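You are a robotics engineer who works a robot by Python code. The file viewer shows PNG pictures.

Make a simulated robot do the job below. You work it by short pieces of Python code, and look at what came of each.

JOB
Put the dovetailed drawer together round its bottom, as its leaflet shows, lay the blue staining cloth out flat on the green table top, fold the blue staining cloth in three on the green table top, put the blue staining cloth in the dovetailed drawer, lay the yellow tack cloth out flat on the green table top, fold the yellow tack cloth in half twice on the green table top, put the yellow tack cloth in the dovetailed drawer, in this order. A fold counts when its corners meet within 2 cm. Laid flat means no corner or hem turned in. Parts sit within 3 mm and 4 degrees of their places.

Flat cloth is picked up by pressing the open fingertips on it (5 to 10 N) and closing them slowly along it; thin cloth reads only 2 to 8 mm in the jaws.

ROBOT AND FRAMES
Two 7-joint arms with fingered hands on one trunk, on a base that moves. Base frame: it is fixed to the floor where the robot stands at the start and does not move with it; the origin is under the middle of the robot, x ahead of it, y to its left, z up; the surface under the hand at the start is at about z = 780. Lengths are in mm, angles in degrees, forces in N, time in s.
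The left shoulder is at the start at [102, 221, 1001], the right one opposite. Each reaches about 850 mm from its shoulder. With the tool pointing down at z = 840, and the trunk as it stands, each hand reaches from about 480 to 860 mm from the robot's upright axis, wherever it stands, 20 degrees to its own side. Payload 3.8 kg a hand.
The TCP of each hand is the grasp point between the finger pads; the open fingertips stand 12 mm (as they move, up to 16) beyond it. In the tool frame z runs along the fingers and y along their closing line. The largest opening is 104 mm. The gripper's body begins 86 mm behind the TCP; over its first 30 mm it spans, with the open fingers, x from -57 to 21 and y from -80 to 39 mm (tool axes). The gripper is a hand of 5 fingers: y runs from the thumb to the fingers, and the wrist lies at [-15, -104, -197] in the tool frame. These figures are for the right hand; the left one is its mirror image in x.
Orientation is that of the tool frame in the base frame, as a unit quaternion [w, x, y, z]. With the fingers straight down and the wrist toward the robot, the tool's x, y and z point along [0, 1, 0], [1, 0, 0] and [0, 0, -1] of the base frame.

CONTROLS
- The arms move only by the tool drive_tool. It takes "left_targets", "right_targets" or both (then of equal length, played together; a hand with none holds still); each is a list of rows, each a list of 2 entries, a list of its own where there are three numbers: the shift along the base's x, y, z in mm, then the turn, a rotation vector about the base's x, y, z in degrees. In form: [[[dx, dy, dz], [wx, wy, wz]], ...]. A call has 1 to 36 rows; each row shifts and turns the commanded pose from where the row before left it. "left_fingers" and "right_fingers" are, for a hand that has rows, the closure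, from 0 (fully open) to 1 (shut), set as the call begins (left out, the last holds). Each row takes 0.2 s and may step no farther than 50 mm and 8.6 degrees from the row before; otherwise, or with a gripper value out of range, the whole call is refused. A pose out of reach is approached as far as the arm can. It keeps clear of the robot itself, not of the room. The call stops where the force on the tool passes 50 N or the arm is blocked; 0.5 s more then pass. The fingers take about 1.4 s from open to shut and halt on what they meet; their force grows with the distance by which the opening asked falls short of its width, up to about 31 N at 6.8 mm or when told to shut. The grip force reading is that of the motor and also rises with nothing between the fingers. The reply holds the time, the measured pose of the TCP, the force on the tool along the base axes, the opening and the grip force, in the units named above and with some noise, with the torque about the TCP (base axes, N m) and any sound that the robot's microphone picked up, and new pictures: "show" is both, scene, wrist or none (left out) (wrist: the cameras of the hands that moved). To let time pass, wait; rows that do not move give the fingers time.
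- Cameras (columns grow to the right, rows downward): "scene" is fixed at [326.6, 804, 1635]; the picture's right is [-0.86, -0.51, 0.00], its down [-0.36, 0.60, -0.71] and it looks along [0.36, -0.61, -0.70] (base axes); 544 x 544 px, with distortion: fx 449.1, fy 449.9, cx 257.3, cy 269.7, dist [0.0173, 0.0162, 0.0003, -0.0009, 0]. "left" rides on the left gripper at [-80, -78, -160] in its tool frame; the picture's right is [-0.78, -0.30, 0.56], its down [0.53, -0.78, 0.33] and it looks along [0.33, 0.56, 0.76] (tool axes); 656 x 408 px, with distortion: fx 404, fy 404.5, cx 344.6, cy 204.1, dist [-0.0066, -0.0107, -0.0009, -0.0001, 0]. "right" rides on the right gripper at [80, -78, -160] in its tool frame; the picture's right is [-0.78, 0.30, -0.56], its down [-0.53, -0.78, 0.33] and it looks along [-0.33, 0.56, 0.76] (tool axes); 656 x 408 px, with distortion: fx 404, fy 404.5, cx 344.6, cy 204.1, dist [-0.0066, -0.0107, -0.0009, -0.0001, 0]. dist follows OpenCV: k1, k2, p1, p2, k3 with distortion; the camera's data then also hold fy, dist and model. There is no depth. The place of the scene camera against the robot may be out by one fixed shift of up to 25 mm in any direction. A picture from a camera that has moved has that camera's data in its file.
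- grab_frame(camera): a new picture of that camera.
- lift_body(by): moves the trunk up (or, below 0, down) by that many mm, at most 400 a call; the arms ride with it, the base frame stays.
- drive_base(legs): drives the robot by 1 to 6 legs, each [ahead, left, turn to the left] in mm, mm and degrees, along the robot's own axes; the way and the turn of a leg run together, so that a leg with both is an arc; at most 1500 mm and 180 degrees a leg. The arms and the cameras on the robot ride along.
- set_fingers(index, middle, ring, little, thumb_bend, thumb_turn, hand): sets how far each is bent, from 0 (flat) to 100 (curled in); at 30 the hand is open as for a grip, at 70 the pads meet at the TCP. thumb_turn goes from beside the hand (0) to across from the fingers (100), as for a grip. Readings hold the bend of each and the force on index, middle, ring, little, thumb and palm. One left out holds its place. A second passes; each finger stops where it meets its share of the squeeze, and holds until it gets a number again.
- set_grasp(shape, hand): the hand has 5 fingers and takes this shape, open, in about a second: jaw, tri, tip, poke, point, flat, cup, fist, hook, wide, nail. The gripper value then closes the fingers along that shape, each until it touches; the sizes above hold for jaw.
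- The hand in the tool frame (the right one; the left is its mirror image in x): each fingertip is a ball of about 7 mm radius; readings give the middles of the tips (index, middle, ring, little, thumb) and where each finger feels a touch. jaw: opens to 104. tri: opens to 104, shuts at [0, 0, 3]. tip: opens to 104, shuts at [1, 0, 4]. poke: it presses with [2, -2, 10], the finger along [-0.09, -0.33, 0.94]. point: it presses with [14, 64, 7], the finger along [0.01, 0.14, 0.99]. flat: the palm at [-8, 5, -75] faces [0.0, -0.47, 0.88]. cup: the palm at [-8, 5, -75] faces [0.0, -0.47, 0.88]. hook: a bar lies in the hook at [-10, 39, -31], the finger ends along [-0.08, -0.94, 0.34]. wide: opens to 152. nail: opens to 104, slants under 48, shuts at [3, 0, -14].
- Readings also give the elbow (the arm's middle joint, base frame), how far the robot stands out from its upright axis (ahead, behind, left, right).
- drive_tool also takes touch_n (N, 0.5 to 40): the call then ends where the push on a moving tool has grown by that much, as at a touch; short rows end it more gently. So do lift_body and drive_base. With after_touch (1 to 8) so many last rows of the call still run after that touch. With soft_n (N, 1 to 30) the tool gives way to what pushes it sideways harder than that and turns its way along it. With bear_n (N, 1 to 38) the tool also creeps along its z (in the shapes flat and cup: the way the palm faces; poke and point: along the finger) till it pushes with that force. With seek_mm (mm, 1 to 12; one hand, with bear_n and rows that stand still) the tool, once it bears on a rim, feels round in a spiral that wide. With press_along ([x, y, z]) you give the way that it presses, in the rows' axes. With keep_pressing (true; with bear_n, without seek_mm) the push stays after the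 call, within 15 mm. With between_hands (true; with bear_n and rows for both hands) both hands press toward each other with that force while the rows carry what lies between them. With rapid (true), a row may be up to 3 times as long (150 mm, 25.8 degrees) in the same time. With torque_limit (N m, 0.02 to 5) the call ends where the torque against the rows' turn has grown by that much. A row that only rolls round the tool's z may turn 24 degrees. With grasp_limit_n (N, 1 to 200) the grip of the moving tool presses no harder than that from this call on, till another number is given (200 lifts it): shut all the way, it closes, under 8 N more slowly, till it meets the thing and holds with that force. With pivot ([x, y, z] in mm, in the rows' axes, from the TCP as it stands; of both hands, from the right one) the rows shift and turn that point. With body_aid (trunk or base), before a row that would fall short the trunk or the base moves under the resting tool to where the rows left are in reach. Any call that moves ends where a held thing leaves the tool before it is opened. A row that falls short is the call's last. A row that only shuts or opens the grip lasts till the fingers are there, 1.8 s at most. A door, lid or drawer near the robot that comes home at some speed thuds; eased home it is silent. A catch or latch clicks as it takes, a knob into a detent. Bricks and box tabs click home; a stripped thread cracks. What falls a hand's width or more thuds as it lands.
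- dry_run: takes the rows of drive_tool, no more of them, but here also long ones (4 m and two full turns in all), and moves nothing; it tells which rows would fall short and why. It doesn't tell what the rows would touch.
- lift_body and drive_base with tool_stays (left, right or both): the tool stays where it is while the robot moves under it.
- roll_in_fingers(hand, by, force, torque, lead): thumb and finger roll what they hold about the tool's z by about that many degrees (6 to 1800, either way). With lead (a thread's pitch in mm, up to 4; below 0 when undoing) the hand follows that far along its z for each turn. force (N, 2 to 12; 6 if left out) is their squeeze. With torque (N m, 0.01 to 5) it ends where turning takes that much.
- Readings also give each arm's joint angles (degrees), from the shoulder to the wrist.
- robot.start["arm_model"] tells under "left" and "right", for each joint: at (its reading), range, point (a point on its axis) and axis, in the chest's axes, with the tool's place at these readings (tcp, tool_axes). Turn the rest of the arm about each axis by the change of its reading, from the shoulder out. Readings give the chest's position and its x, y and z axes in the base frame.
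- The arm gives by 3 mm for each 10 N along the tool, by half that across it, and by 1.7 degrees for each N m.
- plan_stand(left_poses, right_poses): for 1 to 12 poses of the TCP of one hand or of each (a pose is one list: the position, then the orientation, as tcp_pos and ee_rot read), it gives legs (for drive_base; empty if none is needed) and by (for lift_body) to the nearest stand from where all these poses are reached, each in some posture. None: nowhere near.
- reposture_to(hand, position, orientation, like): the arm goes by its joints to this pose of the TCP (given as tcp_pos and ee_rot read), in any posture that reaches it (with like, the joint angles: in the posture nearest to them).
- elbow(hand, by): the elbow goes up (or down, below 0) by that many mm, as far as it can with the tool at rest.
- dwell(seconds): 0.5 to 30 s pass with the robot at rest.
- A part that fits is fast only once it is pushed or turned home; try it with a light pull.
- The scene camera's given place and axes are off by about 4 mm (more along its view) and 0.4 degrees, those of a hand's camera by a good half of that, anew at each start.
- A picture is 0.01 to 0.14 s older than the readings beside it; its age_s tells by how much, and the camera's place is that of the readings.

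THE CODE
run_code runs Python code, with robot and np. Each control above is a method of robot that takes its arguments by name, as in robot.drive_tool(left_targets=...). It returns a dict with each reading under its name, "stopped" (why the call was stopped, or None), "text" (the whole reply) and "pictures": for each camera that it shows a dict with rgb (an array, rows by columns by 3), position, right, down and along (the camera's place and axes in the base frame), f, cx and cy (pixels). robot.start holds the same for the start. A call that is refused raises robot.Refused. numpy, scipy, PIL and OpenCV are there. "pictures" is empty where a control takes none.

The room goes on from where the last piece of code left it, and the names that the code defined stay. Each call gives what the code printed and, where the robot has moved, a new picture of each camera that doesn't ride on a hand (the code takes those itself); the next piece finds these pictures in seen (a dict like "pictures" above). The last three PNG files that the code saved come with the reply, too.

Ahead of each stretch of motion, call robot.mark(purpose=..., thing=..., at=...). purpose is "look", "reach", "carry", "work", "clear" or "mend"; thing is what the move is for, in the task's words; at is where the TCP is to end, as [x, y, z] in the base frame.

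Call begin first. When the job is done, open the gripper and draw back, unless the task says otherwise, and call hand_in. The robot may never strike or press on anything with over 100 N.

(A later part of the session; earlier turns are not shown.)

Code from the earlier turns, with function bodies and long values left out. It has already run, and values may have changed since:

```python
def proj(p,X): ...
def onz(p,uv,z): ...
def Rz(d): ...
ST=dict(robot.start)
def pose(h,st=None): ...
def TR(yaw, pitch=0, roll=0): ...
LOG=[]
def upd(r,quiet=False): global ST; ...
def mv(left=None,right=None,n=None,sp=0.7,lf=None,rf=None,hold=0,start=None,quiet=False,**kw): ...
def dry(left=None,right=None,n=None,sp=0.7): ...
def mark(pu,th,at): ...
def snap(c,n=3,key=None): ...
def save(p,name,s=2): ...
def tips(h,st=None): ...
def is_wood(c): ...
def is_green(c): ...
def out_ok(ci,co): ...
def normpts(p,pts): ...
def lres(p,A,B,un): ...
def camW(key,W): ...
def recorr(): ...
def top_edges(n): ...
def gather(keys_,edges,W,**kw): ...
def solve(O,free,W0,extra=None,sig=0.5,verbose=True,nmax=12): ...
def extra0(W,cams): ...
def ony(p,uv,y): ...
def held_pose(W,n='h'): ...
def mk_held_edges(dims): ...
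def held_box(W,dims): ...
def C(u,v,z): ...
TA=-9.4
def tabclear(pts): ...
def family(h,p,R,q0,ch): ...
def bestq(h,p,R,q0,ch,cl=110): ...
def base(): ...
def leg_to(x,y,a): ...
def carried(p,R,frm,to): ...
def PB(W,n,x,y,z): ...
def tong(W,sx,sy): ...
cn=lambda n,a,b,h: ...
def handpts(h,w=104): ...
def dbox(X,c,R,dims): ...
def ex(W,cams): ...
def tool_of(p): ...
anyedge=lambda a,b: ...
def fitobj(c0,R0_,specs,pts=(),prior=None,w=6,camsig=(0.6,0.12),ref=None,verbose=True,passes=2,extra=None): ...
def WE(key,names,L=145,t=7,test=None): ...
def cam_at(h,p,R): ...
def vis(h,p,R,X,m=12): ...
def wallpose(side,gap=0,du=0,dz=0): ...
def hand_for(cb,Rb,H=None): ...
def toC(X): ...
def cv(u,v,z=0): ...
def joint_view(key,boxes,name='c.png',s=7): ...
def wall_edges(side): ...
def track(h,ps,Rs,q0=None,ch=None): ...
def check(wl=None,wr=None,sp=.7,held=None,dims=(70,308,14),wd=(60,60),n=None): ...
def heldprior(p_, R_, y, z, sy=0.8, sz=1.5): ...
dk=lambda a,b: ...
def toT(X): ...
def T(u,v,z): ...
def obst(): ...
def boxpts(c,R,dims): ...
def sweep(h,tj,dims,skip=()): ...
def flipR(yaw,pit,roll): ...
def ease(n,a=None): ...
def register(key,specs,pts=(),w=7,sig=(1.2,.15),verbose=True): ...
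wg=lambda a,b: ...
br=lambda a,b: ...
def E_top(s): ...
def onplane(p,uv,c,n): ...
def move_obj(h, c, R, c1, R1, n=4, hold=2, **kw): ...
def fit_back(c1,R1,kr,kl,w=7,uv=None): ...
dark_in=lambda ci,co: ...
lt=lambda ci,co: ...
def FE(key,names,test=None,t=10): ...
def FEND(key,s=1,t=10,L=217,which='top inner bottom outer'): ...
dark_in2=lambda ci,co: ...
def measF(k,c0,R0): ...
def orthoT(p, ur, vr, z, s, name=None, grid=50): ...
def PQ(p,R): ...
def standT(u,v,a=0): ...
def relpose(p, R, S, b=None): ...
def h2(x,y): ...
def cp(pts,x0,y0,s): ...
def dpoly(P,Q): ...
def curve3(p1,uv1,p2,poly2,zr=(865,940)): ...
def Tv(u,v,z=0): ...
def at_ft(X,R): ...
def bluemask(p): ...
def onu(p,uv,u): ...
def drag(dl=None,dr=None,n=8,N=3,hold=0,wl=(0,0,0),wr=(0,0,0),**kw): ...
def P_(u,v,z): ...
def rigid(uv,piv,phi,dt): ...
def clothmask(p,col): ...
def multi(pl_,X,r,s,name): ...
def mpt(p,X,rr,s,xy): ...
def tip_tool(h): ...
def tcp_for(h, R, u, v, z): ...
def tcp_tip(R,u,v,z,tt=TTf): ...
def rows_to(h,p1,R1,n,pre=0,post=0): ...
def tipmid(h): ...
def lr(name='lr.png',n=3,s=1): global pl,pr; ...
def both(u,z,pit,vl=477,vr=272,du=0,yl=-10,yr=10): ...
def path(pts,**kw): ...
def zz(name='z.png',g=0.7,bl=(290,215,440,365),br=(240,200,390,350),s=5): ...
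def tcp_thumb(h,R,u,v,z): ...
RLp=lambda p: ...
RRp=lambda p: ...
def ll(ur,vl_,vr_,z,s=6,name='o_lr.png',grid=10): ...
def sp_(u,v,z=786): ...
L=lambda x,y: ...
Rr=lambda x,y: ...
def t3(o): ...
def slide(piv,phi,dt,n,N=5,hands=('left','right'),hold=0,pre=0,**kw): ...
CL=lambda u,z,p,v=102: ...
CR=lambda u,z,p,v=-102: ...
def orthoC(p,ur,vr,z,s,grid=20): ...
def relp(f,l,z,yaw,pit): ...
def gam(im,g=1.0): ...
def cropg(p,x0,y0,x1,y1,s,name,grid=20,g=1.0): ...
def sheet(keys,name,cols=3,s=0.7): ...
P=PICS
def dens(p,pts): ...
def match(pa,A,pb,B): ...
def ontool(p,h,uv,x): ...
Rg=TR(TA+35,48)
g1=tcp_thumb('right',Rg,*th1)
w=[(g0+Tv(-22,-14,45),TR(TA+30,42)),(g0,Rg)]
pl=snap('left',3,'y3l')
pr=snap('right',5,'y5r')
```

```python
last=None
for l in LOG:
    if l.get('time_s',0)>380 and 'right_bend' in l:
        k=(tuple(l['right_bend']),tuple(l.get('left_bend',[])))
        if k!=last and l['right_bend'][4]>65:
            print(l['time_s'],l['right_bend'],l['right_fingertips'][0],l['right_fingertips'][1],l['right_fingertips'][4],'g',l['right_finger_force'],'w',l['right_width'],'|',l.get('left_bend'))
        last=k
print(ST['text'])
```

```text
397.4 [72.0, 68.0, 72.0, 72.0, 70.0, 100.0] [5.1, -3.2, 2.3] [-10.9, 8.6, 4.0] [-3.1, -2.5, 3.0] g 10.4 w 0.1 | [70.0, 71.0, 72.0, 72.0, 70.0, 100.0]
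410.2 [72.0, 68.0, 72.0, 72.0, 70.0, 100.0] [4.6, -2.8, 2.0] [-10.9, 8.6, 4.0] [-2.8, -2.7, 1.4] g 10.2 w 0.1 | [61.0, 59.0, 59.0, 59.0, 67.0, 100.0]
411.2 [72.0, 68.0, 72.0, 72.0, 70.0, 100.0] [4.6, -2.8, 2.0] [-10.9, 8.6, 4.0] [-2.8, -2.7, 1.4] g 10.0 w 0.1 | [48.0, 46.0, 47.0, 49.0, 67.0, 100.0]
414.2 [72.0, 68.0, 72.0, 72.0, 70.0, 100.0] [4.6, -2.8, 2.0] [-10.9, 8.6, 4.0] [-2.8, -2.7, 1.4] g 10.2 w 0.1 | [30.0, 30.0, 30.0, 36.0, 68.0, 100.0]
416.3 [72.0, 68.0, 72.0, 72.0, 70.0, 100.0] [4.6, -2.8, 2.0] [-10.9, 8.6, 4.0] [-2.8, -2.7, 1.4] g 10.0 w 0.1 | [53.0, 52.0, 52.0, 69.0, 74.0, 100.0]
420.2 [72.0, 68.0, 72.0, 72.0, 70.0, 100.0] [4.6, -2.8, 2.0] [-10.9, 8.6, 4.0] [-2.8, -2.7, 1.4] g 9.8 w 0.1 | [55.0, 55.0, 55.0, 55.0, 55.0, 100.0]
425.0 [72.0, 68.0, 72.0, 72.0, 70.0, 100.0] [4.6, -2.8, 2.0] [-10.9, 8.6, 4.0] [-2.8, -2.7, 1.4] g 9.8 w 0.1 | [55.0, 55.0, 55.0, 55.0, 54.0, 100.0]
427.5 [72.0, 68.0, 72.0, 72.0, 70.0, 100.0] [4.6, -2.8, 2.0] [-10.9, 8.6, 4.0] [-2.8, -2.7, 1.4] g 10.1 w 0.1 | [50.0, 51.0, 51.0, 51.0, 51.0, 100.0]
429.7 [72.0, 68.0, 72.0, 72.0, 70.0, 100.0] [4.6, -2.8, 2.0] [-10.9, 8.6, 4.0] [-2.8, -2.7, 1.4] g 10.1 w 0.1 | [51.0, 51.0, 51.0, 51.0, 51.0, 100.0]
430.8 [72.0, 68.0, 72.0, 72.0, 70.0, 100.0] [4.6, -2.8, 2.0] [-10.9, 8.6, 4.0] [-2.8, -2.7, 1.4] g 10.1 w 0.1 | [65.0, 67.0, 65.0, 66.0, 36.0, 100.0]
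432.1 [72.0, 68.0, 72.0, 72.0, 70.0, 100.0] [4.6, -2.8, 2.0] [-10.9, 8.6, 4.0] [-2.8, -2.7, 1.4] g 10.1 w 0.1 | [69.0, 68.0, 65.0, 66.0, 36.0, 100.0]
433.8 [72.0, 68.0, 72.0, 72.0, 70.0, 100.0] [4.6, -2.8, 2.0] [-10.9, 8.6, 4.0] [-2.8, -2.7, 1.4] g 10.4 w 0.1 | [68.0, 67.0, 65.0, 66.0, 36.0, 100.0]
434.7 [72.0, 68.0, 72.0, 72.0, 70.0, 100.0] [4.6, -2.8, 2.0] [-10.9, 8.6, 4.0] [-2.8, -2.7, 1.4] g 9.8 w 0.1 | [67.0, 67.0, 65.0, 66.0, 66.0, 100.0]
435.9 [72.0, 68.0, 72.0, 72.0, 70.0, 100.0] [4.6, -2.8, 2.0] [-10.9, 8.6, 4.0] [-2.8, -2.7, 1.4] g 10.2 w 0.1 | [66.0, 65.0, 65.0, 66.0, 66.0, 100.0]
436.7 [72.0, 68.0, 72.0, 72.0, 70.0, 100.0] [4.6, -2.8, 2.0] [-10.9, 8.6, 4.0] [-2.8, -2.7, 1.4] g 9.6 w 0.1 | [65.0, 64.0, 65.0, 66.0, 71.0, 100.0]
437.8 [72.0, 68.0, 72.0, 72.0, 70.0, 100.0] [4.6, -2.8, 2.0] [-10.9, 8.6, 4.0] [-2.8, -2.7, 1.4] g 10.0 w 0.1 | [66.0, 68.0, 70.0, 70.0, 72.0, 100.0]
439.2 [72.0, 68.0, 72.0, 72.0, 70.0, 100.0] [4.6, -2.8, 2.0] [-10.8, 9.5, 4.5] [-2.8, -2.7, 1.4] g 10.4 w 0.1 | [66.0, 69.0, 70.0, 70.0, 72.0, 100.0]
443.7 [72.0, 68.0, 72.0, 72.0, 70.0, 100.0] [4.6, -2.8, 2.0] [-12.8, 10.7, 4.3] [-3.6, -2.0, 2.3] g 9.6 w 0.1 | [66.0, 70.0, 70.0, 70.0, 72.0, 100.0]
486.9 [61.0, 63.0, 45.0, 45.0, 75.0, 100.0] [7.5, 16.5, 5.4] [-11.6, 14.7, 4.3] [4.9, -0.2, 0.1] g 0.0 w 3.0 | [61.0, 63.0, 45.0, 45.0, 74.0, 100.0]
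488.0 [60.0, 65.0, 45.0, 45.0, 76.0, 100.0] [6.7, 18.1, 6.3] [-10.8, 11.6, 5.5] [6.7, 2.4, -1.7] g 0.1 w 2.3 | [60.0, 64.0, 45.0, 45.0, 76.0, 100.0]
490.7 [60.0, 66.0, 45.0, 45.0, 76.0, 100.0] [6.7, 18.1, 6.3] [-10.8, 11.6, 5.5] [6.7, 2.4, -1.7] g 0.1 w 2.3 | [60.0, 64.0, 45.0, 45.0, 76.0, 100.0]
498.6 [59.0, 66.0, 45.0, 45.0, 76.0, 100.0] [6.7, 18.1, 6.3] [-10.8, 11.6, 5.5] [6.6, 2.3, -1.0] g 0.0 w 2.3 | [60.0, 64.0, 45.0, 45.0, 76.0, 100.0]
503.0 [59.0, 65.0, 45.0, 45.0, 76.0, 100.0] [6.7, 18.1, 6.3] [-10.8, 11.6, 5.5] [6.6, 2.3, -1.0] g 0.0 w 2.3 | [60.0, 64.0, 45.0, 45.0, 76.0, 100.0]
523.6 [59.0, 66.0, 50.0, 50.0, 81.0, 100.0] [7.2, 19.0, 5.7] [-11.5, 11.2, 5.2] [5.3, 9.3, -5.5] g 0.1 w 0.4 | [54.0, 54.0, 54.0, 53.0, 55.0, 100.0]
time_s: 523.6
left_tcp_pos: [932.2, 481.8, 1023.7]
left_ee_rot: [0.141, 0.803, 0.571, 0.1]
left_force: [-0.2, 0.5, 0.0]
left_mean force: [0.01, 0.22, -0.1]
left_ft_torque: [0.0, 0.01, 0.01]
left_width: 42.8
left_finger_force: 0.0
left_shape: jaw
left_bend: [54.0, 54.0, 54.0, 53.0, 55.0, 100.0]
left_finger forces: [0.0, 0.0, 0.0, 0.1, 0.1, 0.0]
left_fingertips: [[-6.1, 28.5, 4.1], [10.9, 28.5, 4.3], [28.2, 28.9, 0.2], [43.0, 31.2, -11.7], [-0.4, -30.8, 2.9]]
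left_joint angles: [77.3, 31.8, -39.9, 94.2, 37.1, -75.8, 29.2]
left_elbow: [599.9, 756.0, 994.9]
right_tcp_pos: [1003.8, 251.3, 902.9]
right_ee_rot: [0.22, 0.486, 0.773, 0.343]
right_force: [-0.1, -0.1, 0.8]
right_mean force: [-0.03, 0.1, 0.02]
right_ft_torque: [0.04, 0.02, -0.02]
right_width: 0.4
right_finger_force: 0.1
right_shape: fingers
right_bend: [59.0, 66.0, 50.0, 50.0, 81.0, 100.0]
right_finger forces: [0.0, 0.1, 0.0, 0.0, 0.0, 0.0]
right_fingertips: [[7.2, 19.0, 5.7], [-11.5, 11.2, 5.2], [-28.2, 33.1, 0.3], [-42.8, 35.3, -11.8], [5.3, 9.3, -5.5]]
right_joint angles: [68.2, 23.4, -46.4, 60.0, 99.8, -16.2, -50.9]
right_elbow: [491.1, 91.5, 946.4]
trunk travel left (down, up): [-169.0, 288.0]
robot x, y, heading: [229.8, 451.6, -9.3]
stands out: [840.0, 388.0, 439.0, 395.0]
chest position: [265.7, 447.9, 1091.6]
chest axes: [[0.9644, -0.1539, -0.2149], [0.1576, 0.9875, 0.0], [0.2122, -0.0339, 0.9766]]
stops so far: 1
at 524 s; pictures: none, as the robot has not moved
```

```python
def vcam(h,p,R):
    # camera data of hand h if its TCP were at (p,R)
    ref=P['y2l'] if h=='left' else P['y2r']; p0,R0=pose(h,ref['st']); q=dict(ref); M=R@R0.T
    q['position']=p+M@(ref['position']-p0)
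    for k in ('right','down','along'): q[k]=M@ref[k]
    return q
H=np.array([[780,400,z] for z in (1200,1100,1000,900,800)],float)
HB=np.array([T(*x) for x in H])
for lp in [((720,600,950),-20,55),((700,580,930),-25,50),((720,580,950),-30,50),((700,560,930),-20,50),((680,560,930),-10,50)]:
    q=vcam('left',T(*lp[0]),TR(TA+lp[1],lp[2])); print(lp,toT(q['position']).round(),proj(q,HB).round().tolist())
wr=[(T(925,412,990),TR(TA+35,48)),(T(850,405,1110),TR(TA+35,48)),(T(780,400,1200),TR(TA+35,48))]
wl=[(T(770,620,1000),TR(TA-20,38)),(T(700,590,950),TR(TA-28,52))]
dry(wl,wr); check(wl,wr,wd=(43,5));
print(proj(P['y1s'],HB).round())
```

```text
((720, 600, 950), -20, 55) [[530. 584. 979.]] [[389.0, -231.0], [478.0, -109.0], [569.0, 20.0], [659.0, 152.0], [747.0, 284.0]]
((700, 580, 930), -25, 50) [[512. 579. 974.]] [[316.0, -220.0], [402.0, -97.0], [484.0, 25.0], [563.0, 143.0], [636.0, 255.0]]
((720, 580, 950), -30, 50) [[533. 595. 994.]] [[327.0, -198.0], [414.0, -72.0], [497.0, 51.0], [576.0, 170.0], [650.0, 282.0]]
((700, 560, 930), -20, 50) [[513. 542. 974.]] [[300.0, -232.0], [391.0, -102.0], [478.0, 27.0], [561.0, 151.0], [639.0, 269.0]]
((680, 560, 930), -10, 50) [[499. 510. 974.]] [[319.0, -259.0], [412.0, -126.0], [502.0, 8.0], [588.0, 137.0], [667.0, 259.0]]
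13 rows; every row is in reach
left fingertips at the last pose, as now bent (base frame): [[801.0, 451.0, 971.0], [812.0, 464.0, 972.0], [819.0, 480.0, 974.0], [822.0, 497.0, 983.0], [775.0, 478.0, 926.0]]
right fingertips at the last pose, as now bent (base frame): [[847.0, 281.0, 1211.0], [848.0, 261.0, 1206.0], [867.0, 251.0, 1226.0], [867.0, 235.0, 1235.0], [835.0, 272.0, 1211.0]]
left rows 13 maxerr 0 min margin 11 elbow clear 196 end q [ 22.  51. -23. 133.   8. -28.  44.] [433. 867. 897.]
right rows 13 maxerr 0 min margin 37 elbow clear 164 end q [ 91.  49. -46. 107.  62. -45.  24.] [ 443.  -12. 1061.]
hand-hand [223, 222, 220, 217, 213, 212, 213, 217, 223, 233, 247, 262, 273, 278]
[[174. 159.]
 [181. 204.]
 [187. 242.]
 [192. 276.]
 [196. 305.]]
at 524 s; pictures: scene
```

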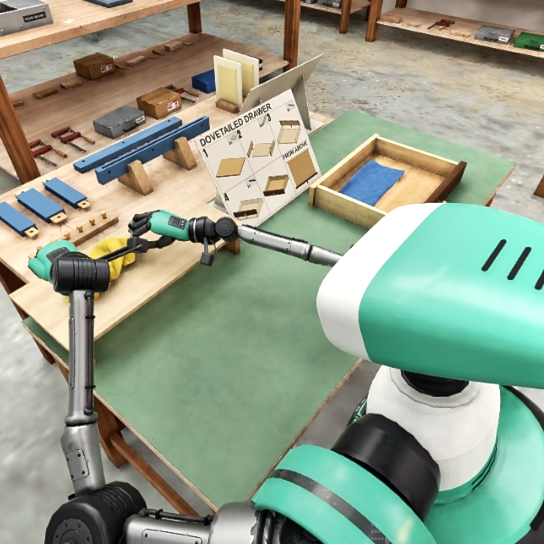

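```python
mark('work','yellow tack cloth',T(880,395,1080))
mv(right=[(T(935,405,960),TR(TA+35,48)),(T(880,395,1080),TR(TA+35,48))],sp=0.5)
lr('a.png',4,1.1); P['y6l'],P['y6r']=pl,pr; ps=snap('scene',4,'y6s')
cropg(ps,40,150,220,330,5,'b.png',0)
print(ST['right_bend'],ST['right_fingertips'])
```

```text
t 526.2 stopped: None base [229.8, 451.6, -9.3] []
  r [ 933.3  245.7 1082.2] z [ 0.663  0.326 -0.674] y [0.605 0.296 0.739] F [0.7, -0.3, 0.3] M [-0.02, 0.01, 0.0] w 0.4 g 0.1 ff [0.0, 0.0, 0.0, 0.0, 0.1, 0.1] q [83, 42, -54, 88, 67, -27, 6]
[58.0, 68.0, 50.0, 50.0, 81.0, 100.0] [[7.2, 19.0, 5.7], [-11.4, 9.1, 4.4], [-28.2, 33.1, 0.3], [-42.8, 35.3, -11.8], [5.3, 9.3, -5.5]]
at 527 s; pictures: scene, a.png, b.png
```

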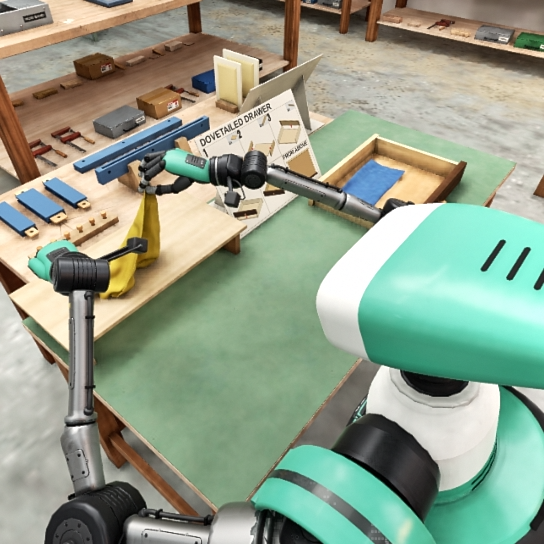

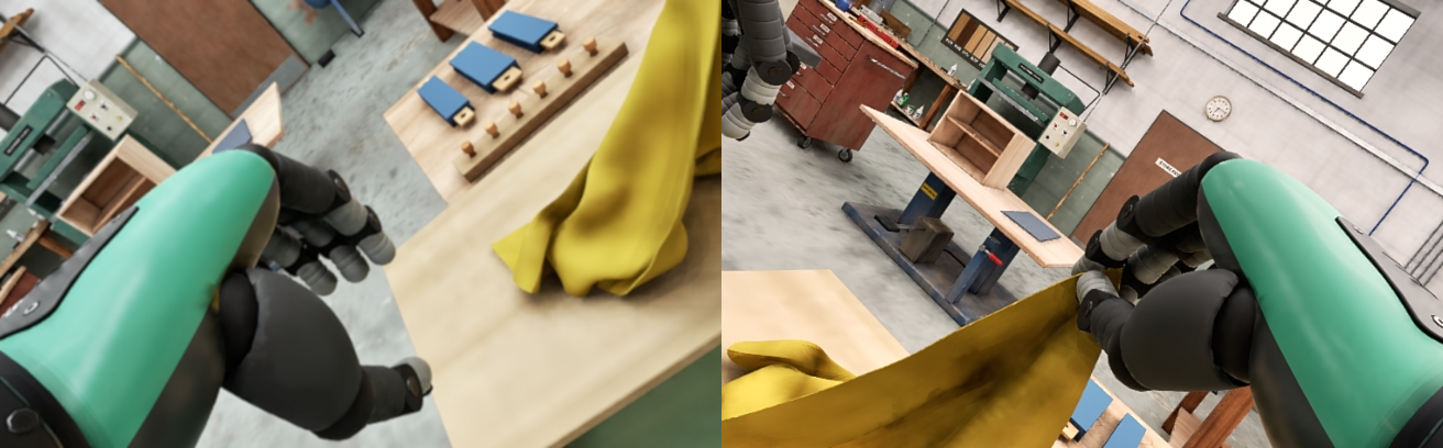

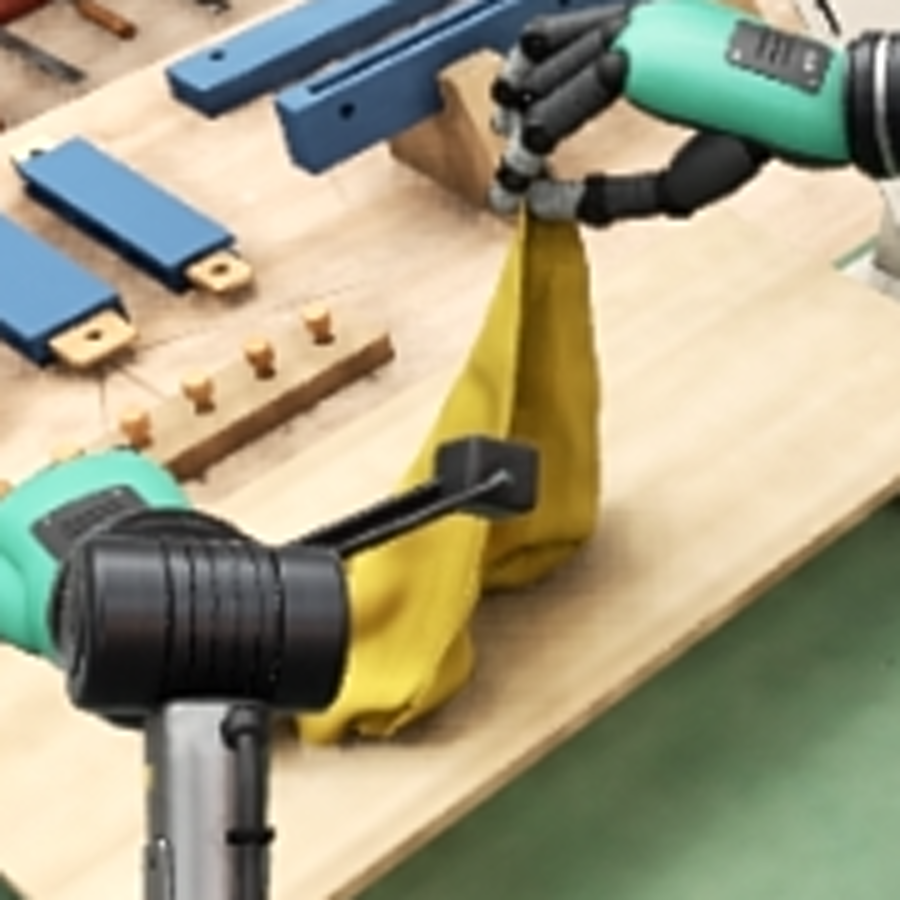

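```python
cropg(pl,430,0,656,290,4,'a.png',20,0.8)
cropg(pr,0,220,380,408,3,'b.png',20,0.8)
```

```text
at 527 s; pictures: a.png, b.png
```

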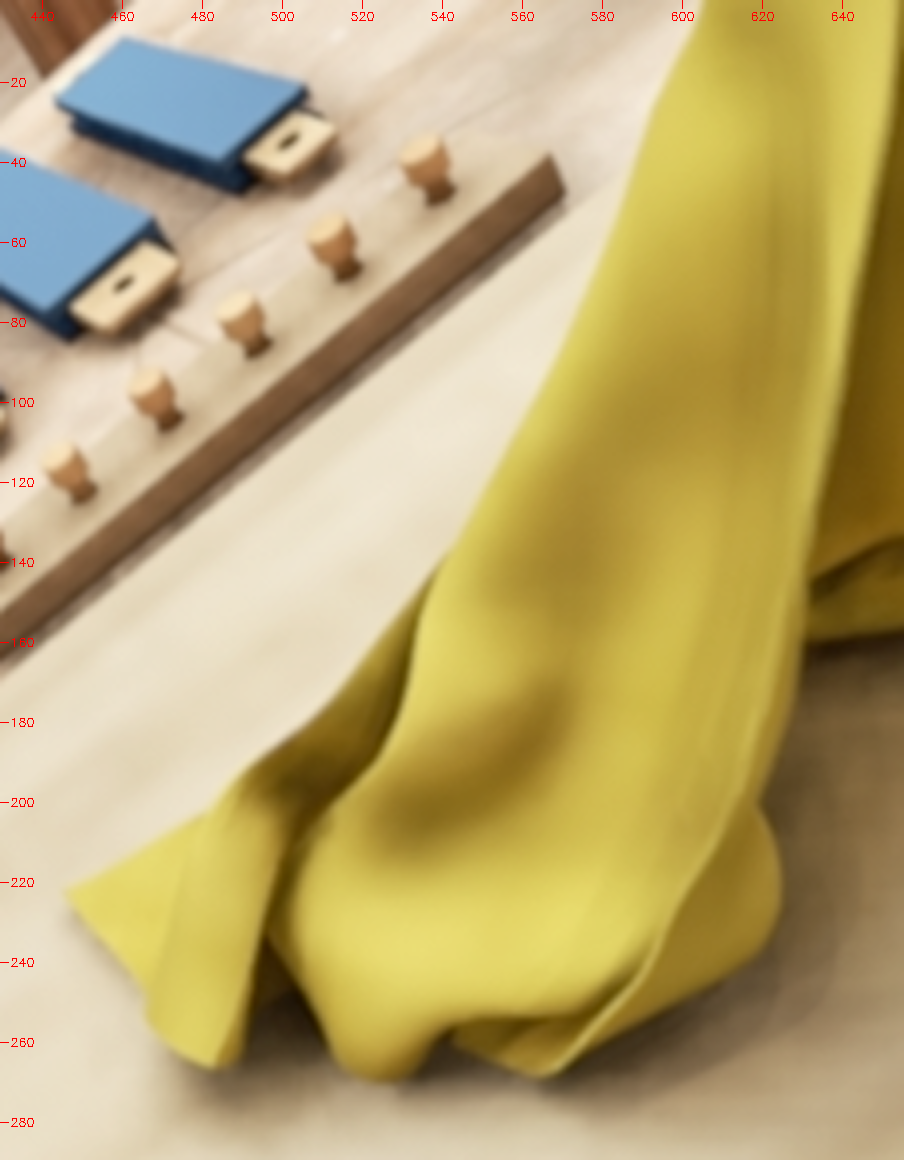

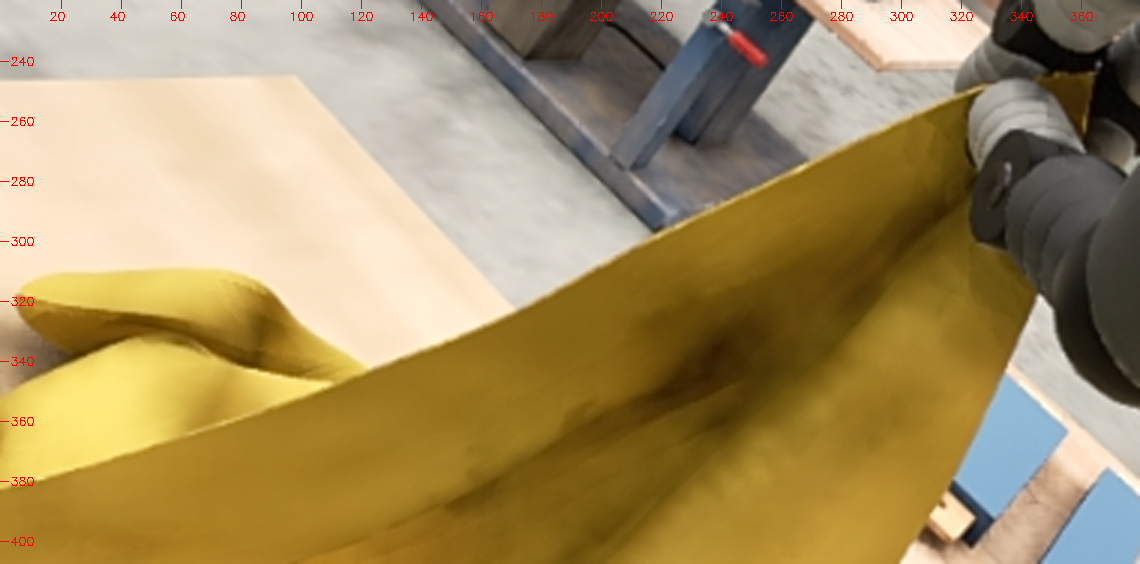

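```python
print(t3([(pl,(565,268)),(ps,(40+395/5,150+737/5))]), t3([(pl,(446,222)),(ps,np.ravel(proj(ps,onz(pl,(446,222),872))))]))
print('pinch',toT(tips('right'))[[0,4]].mean(0))
def HS(yaw,el=0,roll=0):
    # left hand, handshake pose; roll>0 turns it back toward palm-down
    a=np.radians(TA+yaw); e=np.radians(el)
    z=np.array([np.cos(e)*np.cos(a),np.cos(e)*np.sin(a),np.sin(e)]); y=np.array([-np.sin(a),np.cos(a),0]); x=np.cross(y,z)
    R=np.c_[x,y,z]; return R@Rz(roll)
print(HS(0,0,90).round(2)@np.eye(3), TR(TA,90).round(2))
for yaw in (-20,-40,-60):
  for el in (0,-15):
    R=HS(yaw,el); p=T(843,435,940)-R[:,2]*110
    print(yaw,el,toT(p).round()); check([(T(790,590,1010),TR(TA-25,45)@Rz(-25)),(p,R),(T(843,435,940),R)],[(T(830,420,1200),TR(TA+35,48))],wd=(43,5))
```

```text
(array([884.8, 534.5, 867.2]), [[2.4, 0.6], [-0.7, -0.2]]) (array([994.4, 582.5, 872. ]), [[0.0, 0.0], [0.0, -0.0]])
pinch [ 884.83396869  405.49058627 1092.59748522]
[[ 0.16  0.    0.99]
 [ 0.99  0.   -0.16]
 [ 0.    1.    0.  ]] [[ 0.16  0.    0.99]
 [ 0.99 -0.   -0.16]
 [ 0.    1.   -0.  ]]
-20 0 [[740. 473. 940.]]
left rows 27 maxerr 0 min margin 6 elbow clear 59 end q [ 39. -17. -35.  77. -75. -58. 158.] [465. 536. 849.]
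right rows 27 maxerr 0 min margin 50 elbow clear 241 end q [ 94.  40. -50.  94.  62. -43.  19.] [ 476.   16. 1068.]
hand-hand [210, 209, 208, 206, 204, 204, 205, 205, 205, 204, 204, 205, 207, 210, 213, 217, 221, 225, 230, 233, 236, 239, 240, 236, 229, 215, 203, 198]
-20 -15 [[743. 471. 968.]]
left rows 26 maxerr 0 min margin 9 elbow clear 48 end q [ 46. -14. -39.  81. -54. -72. 139.] [498. 545. 864.]
right rows 26 maxerr 0 min margin 50 elbow clear 241 end q [ 94.  40. -50.  94.  62. -43.  19.] [ 476.   16. 1068.]
hand-hand [210, 209, 208, 206, 205, 205, 205, 205, 200, 195, 190, 186, 181, 178, 175, 172, 170, 168, 167, 166, 166, 168, 169, 171, 163, 154, 151]
-40 0 [[759. 506. 940.]]
left rows 26 maxerr 0 min margin 3 elbow clear 60 end q [ 29. -20. -21.  89. -53. -28. 128.] [426. 537. 831.]
right rows 26 maxerr 0 min margin 50 elbow clear 241 end q [ 94.  40. -50.  94.  62. -43.  19.] [ 476.   16. 1068.]
hand-hand [210, 209, 207, 205, 204, 204, 205, 205, 205, 207, 211, 215, 219, 224, 230, 235, 241, 246, 251, 254, 253, 251, 248, 244, 235, 222, 215]
-40 -15 [[762. 503. 968.]]
left rows 24 maxerr 0 min margin 17 elbow clear 48 end q [ 41.  -6. -33.  92. -33. -54. 120.] [490. 588. 841.]
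right rows 24 maxerr 0 min margin 50 elbow clear 241 end q [ 94.  40. -50.  94.  62. -43.  19.] [ 476.   16. 1068.]
hand-hand [210, 209, 207, 205, 204, 204, 205, 205, 203, 202, 201, 200, 200, 201, 202, 203, 204, 205, 207, 209, 205, 201, 185, 174, 169]
-60 0 [[788. 530. 940.]]
left rows 26 maxerr 0 min margin 20 elbow clear 48 end q [ 36.  -3. -23.  90.   3. -23.  93.] [472. 611. 826.]
right rows 26 maxerr 0 min margin 50 elbow clear 241 end q [ 94.  40. -50.  94.  62. -43.  19.] [ 476.   16. 1068.]
hand-hand [210, 209, 207, 205, 203, 203, 205, 205, 205, 207, 210, 214, 219, 225, 230, 236, 242, 248, 253, 257, 260, 262, 257, 251, 249, 244, 237]
-60 -15 [[790. 527. 968.]]
left rows 23 maxerr 0 min margin 24 elbow clear 63 end q [ 43.   3. -29.  94.   2. -42.  95.] [507. 632. 844.]
right rows 23 maxerr 0 min margin 50 elbow clear 241 end q [ 94.  40. -50.  94.  62. -43.  19.] [ 476.   16. 1068.]
hand-hand [210, 209, 207, 205, 203, 204, 205, 205, 205, 206, 208, 210, 213, 216, 219, 222, 226, 230, 234, 236, 232, 211, 198, 192]
at 527 s; pictures: none, as the robot has not moved
```

```python
R=HS(-50,-10); pc=T(825,430,1040); p=pc-R[:,2]*130
wl=[(T(790,590,1050),TR(TA-30,48)@Rz(-30)),(p,R)]; wr=[(T(850,415,1200),TR(TA+35,48)),(T(820,420,1300),TR(TA+35,48))]
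print(toT(p).round())
dry(wl,wr); check(wl+[(pc,R)],wr,wd=(43,5))
q=vcam('left',p,R); print(toT(q['position']).round(),proj(q,np.array([T(830,428,z) for z in (1200,1100,1030,950,890)])).round().tolist())
print(proj(ps,np.array([T(830,428,z) for z in (1300,1100,1030,950,890)])).round().tolist(), proj(ps,np.array([p,p+R@[15,-104,-197]])).round())
```

```text
[[ 743.  528. 1063.]]
20 rows; every row is in reach
left fingertips at the last pose, as now bent (base frame): [[847.0, 410.0, 1069.0], [846.0, 413.0, 1052.0], [843.0, 419.0, 1036.0], [837.0, 432.0, 1024.0], [796.0, 382.0, 1063.0]]
right fingertips at the last pose, as now bent (base frame): [[889.0, 294.0, 1309.0], [890.0, 274.0, 1303.0], [909.0, 264.0, 1324.0], [908.0, 248.0, 1333.0], [877.0, 286.0, 1309.0]]
left rows 25 maxerr 0 min margin 15 elbow clear 63 end q [ 48.  -3. -31. 102. -14. -57. 109.] [520. 601. 859.]
right rows 25 maxerr 0 min margin 54 elbow clear 241 end q [108.  34. -49.  84.  69. -52.  15.] [ 494.   40. 1125.]
hand-hand [210, 210, 208, 206, 203, 201, 199, 197, 196, 197, 198, 201, 205, 208, 211, 215, 218, 222, 226, 227, 227, 226, 228, 213, 201, 196]
[[ 594.  588. 1169.]] [[681.0, 179.0], [523.0, 272.0], [440.0, 320.0], [365.0, 364.0], [319.0, 391.0]]
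[[133.0, 102.0], [153.0, 201.0], [159.0, 228.0], [165.0, 256.0], [168.0, 276.0]] [[146. 260.]
 [190. 340.]]
at 527 s; pictures: scene
```

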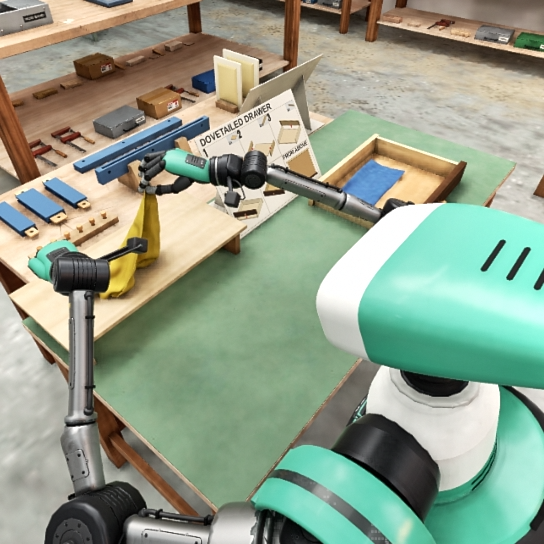

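```python
wr=[(T(855,425,1200),TR(TA+33,48)),(T(820,440,1300),TR(TA+30,48))]
for lp,R in [((730,620,1060),TR(TA-28,55)),((730,620,1080),TR(TA-30,55)@Rz(-20)),((740,620,1080),TR(TA-35,60)@Rz(-30)),((740,600,1080),TR(TA-35,60)@Rz(-40))]:
    q=vcam('left',T(*lp),R); print(lp,toT(q['position']).round(),proj(q,np.array([T(830,448,z) for z in (1200,1100,1030,950,890)])).round().tolist())
    d=np.array([-250,-111,0]); pp=T(*(np.array(lp)+d)); print(' scene',proj(ps,np.array([pp,pp+R@[15,-104,-197],pp+R@[-80,-78,-160]])).round().tolist())
    check([(T(*lp),R)],wr,wd=(43,5))
print(proj(ps,np.array([T(580,337,z) for z in (1300,1100,1030,950,890)])).round().tolist())
```

```text
(730, 620, 1060) [[ 540.  630. 1089.]] [[414.0, -5.0], [486.0, 100.0], [537.0, 174.0], [595.0, 260.0], [638.0, 324.0]]
 scene [[263.0, 327.0], [321.0, 450.0], [369.0, 393.0]]
left rows 9 maxerr 0 min margin 14 elbow clear 260 end q [ 40.  55. -19. 130.  31. -33.  36.] [479. 875. 940.]
right rows 9 maxerr 0 min margin 54 elbow clear 241 end q [108.  31. -50.  86.  58. -55.  24.] [ 504.   53. 1128.]
hand-hand [210, 209, 207, 208, 213, 223, 237, 252, 265, 271]
(730, 620, 1080) [[ 546.  609. 1135.]] [[524.0, -4.0], [564.0, 136.0], [590.0, 228.0], [618.0, 328.0], [636.0, 398.0]]
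 scene [[263.0, 319.0], [344.0, 433.0], [379.0, 360.0]]
left rows 9 maxerr 0 min margin 11 elbow clear 252 end q [ 42.  47. -19. 133.  20. -50.  55.] [497. 846. 919.]
right rows 9 maxerr 0 min margin 54 elbow clear 241 end q [108.  31. -50.  86.  58. -55.  24.] [ 504.   53. 1128.]
hand-hand [210, 208, 206, 210, 216, 224, 235, 247, 257, 263]
(740, 620, 1080) [[ 556.  618. 1138.]] [[572.0, 26.0], [587.0, 175.0], [596.0, 273.0], [606.0, 377.0], [612.0, 451.0]]
 scene [[258.0, 316.0], [335.0, 436.0], [369.0, 359.0]]
left rows 10 maxerr 0 min margin 13 elbow clear 228 end q [ 39.  42. -16. 131.  17. -47.  61.] [491. 829. 897.]
right rows 10 maxerr 0 min margin 54 elbow clear 241 end q [108.  31. -50.  86.  58. -55.  24.] [ 504.   53. 1128.]
hand-hand [210, 209, 208, 210, 215, 221, 231, 241, 252, 262, 266]
(740, 600, 1080) [[ 562.  590. 1154.]] [[599.0, 35.0], [586.0, 197.0], [578.0, 297.0], [569.0, 398.0], [563.0, 467.0]]
 scene [[266.0, 308.0], [356.0, 415.0], [378.0, 335.0]]
left rows 10 maxerr 0 min margin 12 elbow clear 205 end q [ 43.  37. -22. 132.   9. -58.  71.] [509. 801. 890.]
right rows 10 maxerr 0 min margin 54 elbow clear 241 end q [108.  31. -50.  86.  58. -55.  24.] [ 504.   53. 1128.]
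hand-hand [210, 208, 204, 203, 205, 211, 221, 233, 243, 252, 257]
[[285.0, 128.0], [281.0, 229.0], [280.0, 257.0], [278.0, 286.0], [278.0, 305.0]]
at 527 s; pictures: none, as the robot has not moved
```

```python
mark('carry','yellow tack cloth',T(567,329,1300))
mv([(T(740,620,1075),TR(TA-30,55)@Rz(-15))],wr,sp=0.55)
ps=snap('scene',2,'y7s'); pl=snap('left',2,'y7l')
cropg(ps,60,60,260,320,4,'b.png',0)
print(ST['right_bend'],ST['right_fingertips'])
m=clothmask(ps,'yellow')[100:200,100:200].sum(); print(m)
if m>100:
    r=upd(robot.drive_base(legs=[leg_to(*standT(-100,372))]))
    print(toT(np.r_[base()[:2],0]))
    lr('a.png',4,1.1); P['y8l'],P['y8r']=pl,pr; ps=snap('scene',4,'y8s')
    cropg(ps,190,100,390,360,4,'c.png',20)
```

```text
t 529.5 stopped: None base [229.8, 451.6, -9.3] []
  l [ 834.2  491.4 1077.6] z [ 0.632 -0.522 -0.573] y [ 0.591 -0.153  0.792] F [-0.2, -0.3, -0.3] M [-0.03, 0.0, -0.03] w 42.8 g 0.0 ff [0.0, 0.0, 0.0, 0.0, 0.0, 0.1] q [42, 47, -19, 130, 24, -44, 48]
  r [ 881.   299.2 1299.6] z [ 0.698  0.263 -0.666] y [0.624 0.233 0.746] F [0.0, 0.5, 0.7] M [0.0, 0.02, -0.02] w 0.4 g 0.1 ff [0.0, 0.1, 0.0, 0.1, 0.0, 0.0] q [107, 31, -50, 86, 58, -54, 25]
[58.0, 68.0, 50.0, 50.0, 81.0, 100.0] [[5.8, 18.9, 5.4], [-11.4, 9.1, 4.4], [-28.2, 33.1, 0.3], [-42.8, 35.3, -11.8], [5.3, 9.3, -5.5]]
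2520
t 533.7 stopped: None base [-31.5, 382.9, -9.1] []
  l [ 568.7  417.5 1077.6] z [ 0.632 -0.522 -0.573] y [ 0.591 -0.155  0.792] F [-0.5, -0.1, 0.6] M [-0.06, -0.04, 0.05] w 42.8 g 0.0 ff [0.0, 0.0, 0.0, 0.1, 0.0, 0.0] q [42, 47, -19, 130, 24, -44, 47]
  r [ 614.5  224.7 1299.9] z [ 0.7    0.258 -0.666] y [0.624 0.232 0.746] F [0.2, -0.5, -0.3] M [0.0, 0.02, 0.05] w 0.4 g 0.1 ff [0.0, 0.1, 0.0, 0.0, 0.0, 0.1] q [107, 32, -50, 86, 58, -54, 25]
[[-93.61453403 372.61371287   0.        ]]
at 538 s; pictures: scene, b.png, a.png, c.png
```

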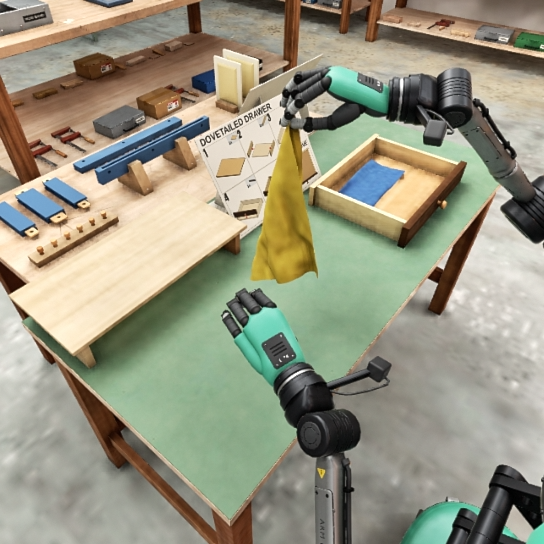

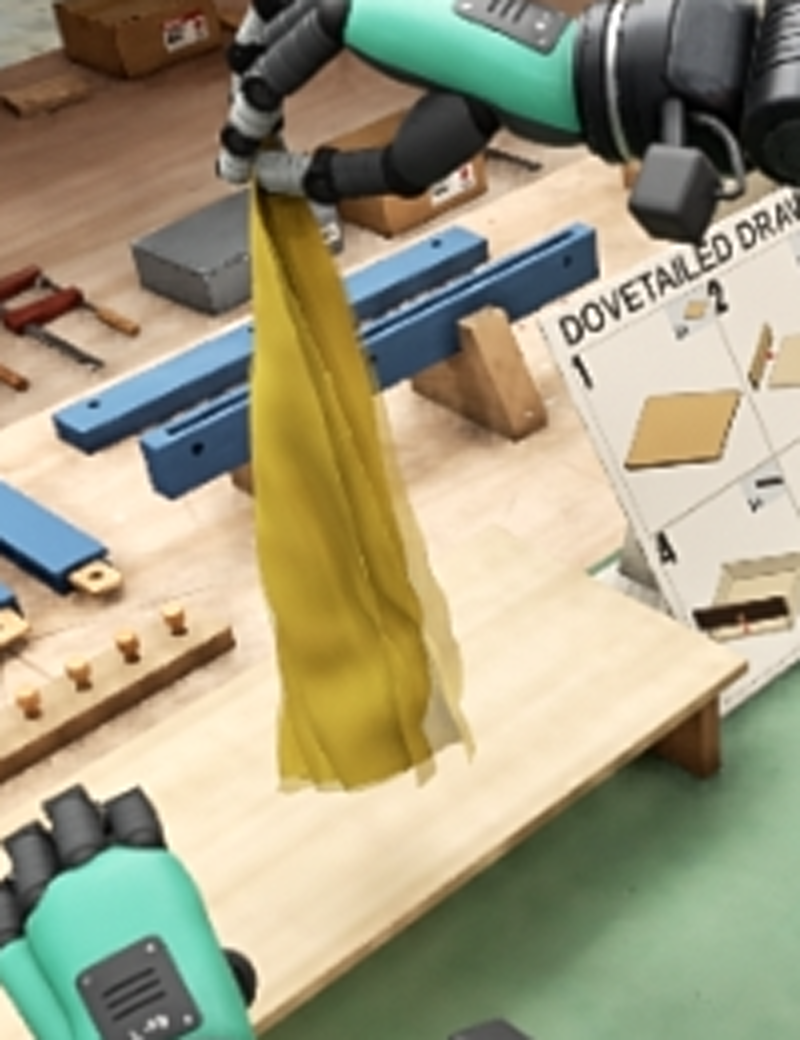

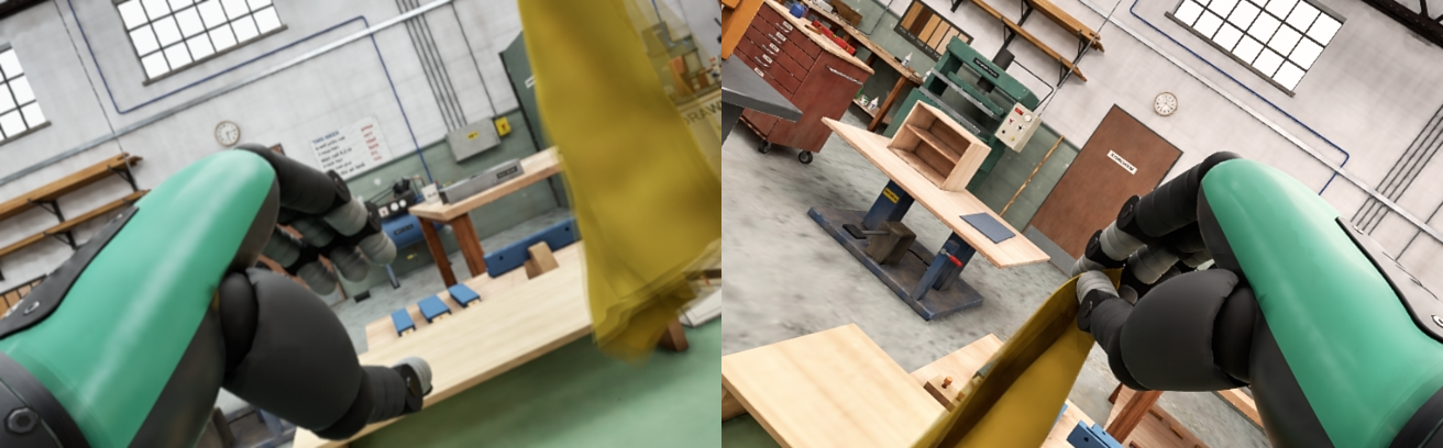

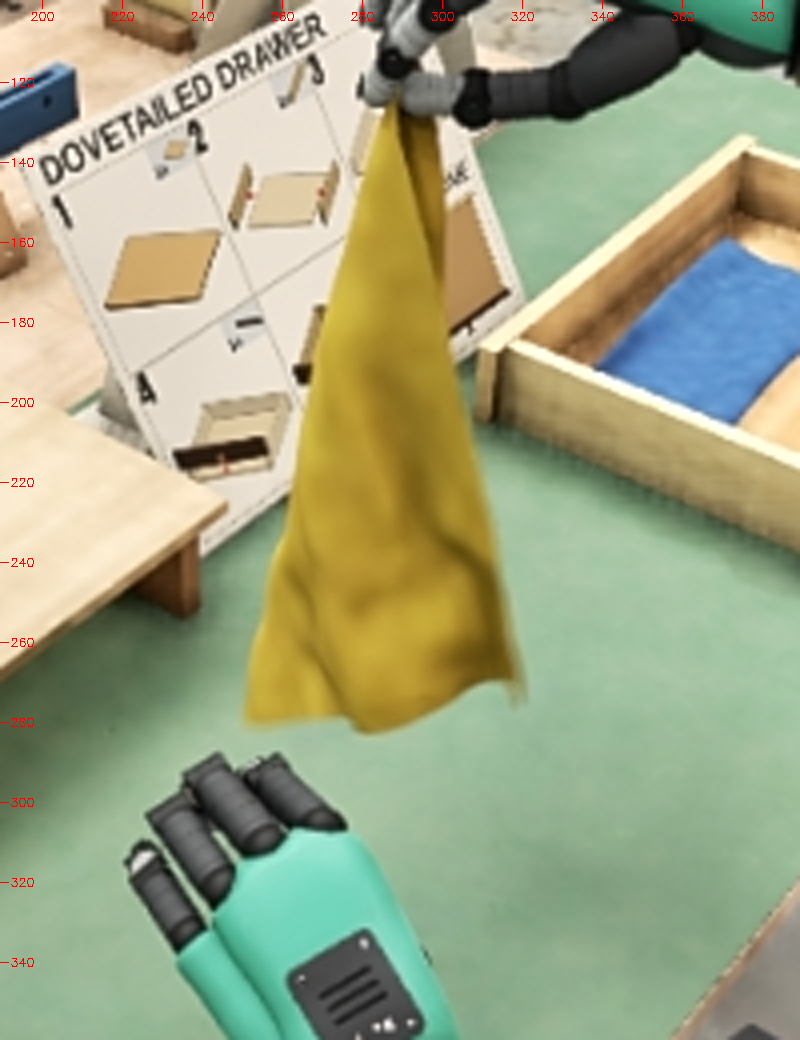

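```python
a=snap('left',1); b=snap('left',1)
print(np.abs(a['rgb'].astype(float)-b['rgb'])[:,450:].mean())
pl=snap('left',4,'y9l'); ps=snap('scene',6,'y9s')
cropg(pl,440,0,656,350,3,'a.png',20,0.7); cropg(ps,230,190,340,300,9,'c.png',10,0.8)
```

```text
2.018529094485691
at 540 s; pictures: a.png, c.png
```

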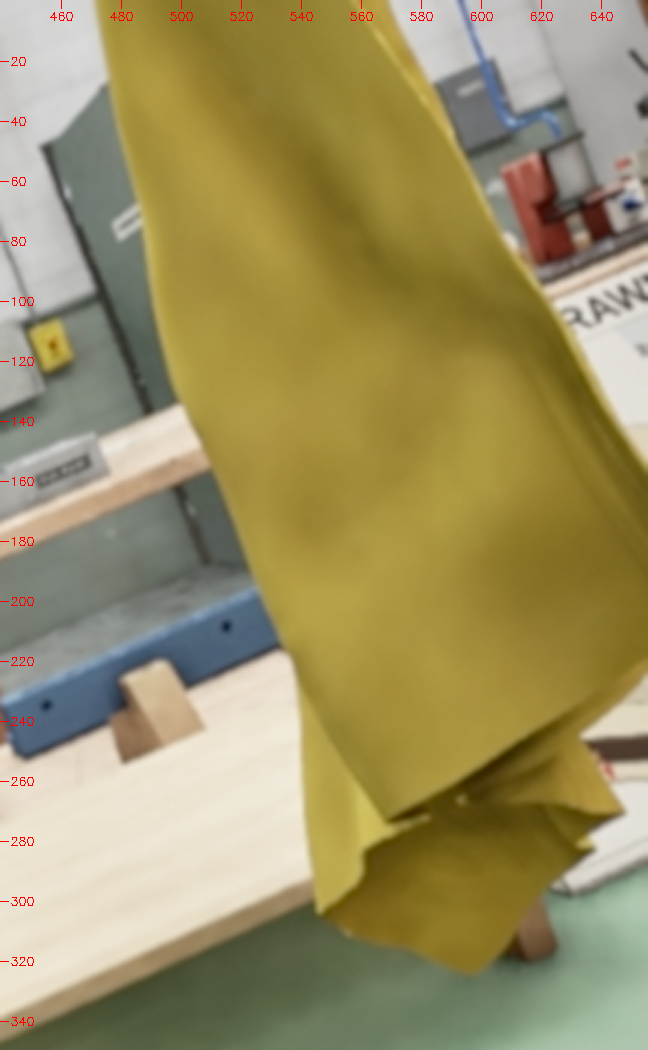

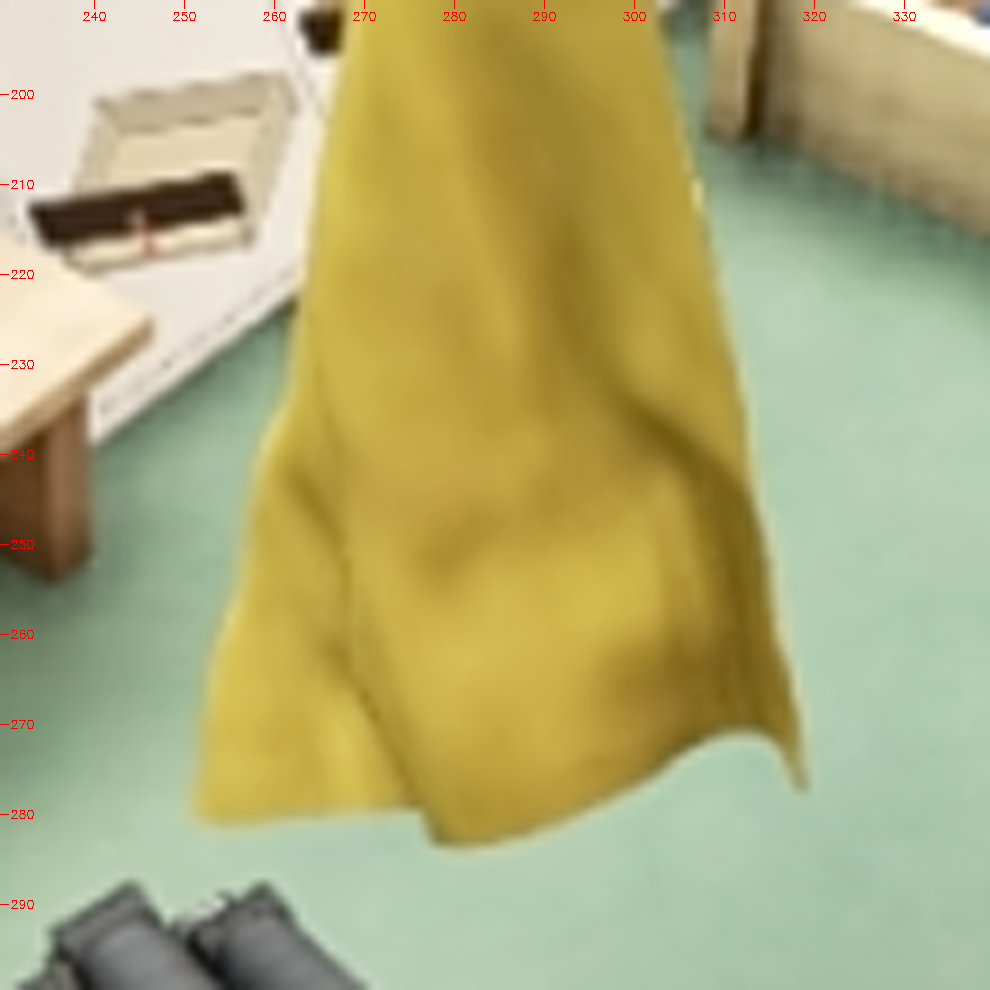

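```python
pin=toT(tips('right'))[[0,4]].mean(0); print('pinch',pin)
for z in (1050,1030,1010,990,970):
    X=onz(ps,(318.6,277.3),z)[0]; print(toT(X).round(1),np.linalg.norm(toT(X)[0]-pin).round(),proj(pl,X).round())
print('fold',t3([(pl,(570,273)),(ps,(279,283.5))]))
print('fold2',t3([(pl,(546,303)),(ps,(251.5,280))]))
for uv in [(312,270.5),(300,276),(290,281.5)]:
    for z in (1040,1020,1000,980): 
        X=onz(ps,uv,z)[0]; print(uv,toT(X).round(1),proj(pl,X).round())
cropg(pl,560,100,656,300,6,'a.png',10,0.6)
```

```text
pinch [ 574.91151928  331.51565459 1310.44502123]
[[ 480.3  351.2 1050. ]] 278.0 [[682. 208.]]
[[ 490.2  333.6 1030. ]] 293.0 [[708. 230.]]
[[ 500.1  316.  1010. ]] 310.0 [[731. 250.]]
[[510.  298.4 990. ]] 329.0 [[751. 267.]]
[[519.9 280.8 970. ]] 349.0 [[768. 282.]]
fold (array([ 547.3,  378.4, 1012.5]), [[-1.2, 1.5], [0.4, -0.5]])
fold2 (array([627.8, 365.5, 959.8]), [[-1.0, 1.5], [0.4, -0.6]])
(312, 270.5) [[ 504.8  335.5 1040. ]] [[673. 211.]]
(312, 270.5) [[ 515.4  317.7 1020. ]] [[696. 230.]]
(312, 270.5) [[ 525.9  299.8 1000. ]] [[716. 247.]]
(312, 270.5) [[536.5 282.  980. ]] [[734. 263.]]
(300, 276) [[ 513.5  361.5 1040. ]] [[618. 229.]]
(300, 276) [[ 524.3  344.5 1020. ]] [[641. 247.]]
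(300, 276) [[ 535.2  327.6 1000. ]] [[662. 264.]]
(300, 276) [[546.  310.6 980. ]] [[681. 278.]]
(290, 281.5) [[ 519.1  384.5 1040. ]] [[573. 245.]]
(290, 281.5) [[ 530.1  368.3 1020. ]] [[598. 262.]]
(290, 281.5) [[ 541.2  352.2 1000. ]] [[620. 278.]]
(290, 281.5) [[552.2 336.  980. ]] [[639. 292.]]
at 540 s; pictures: a.png
```

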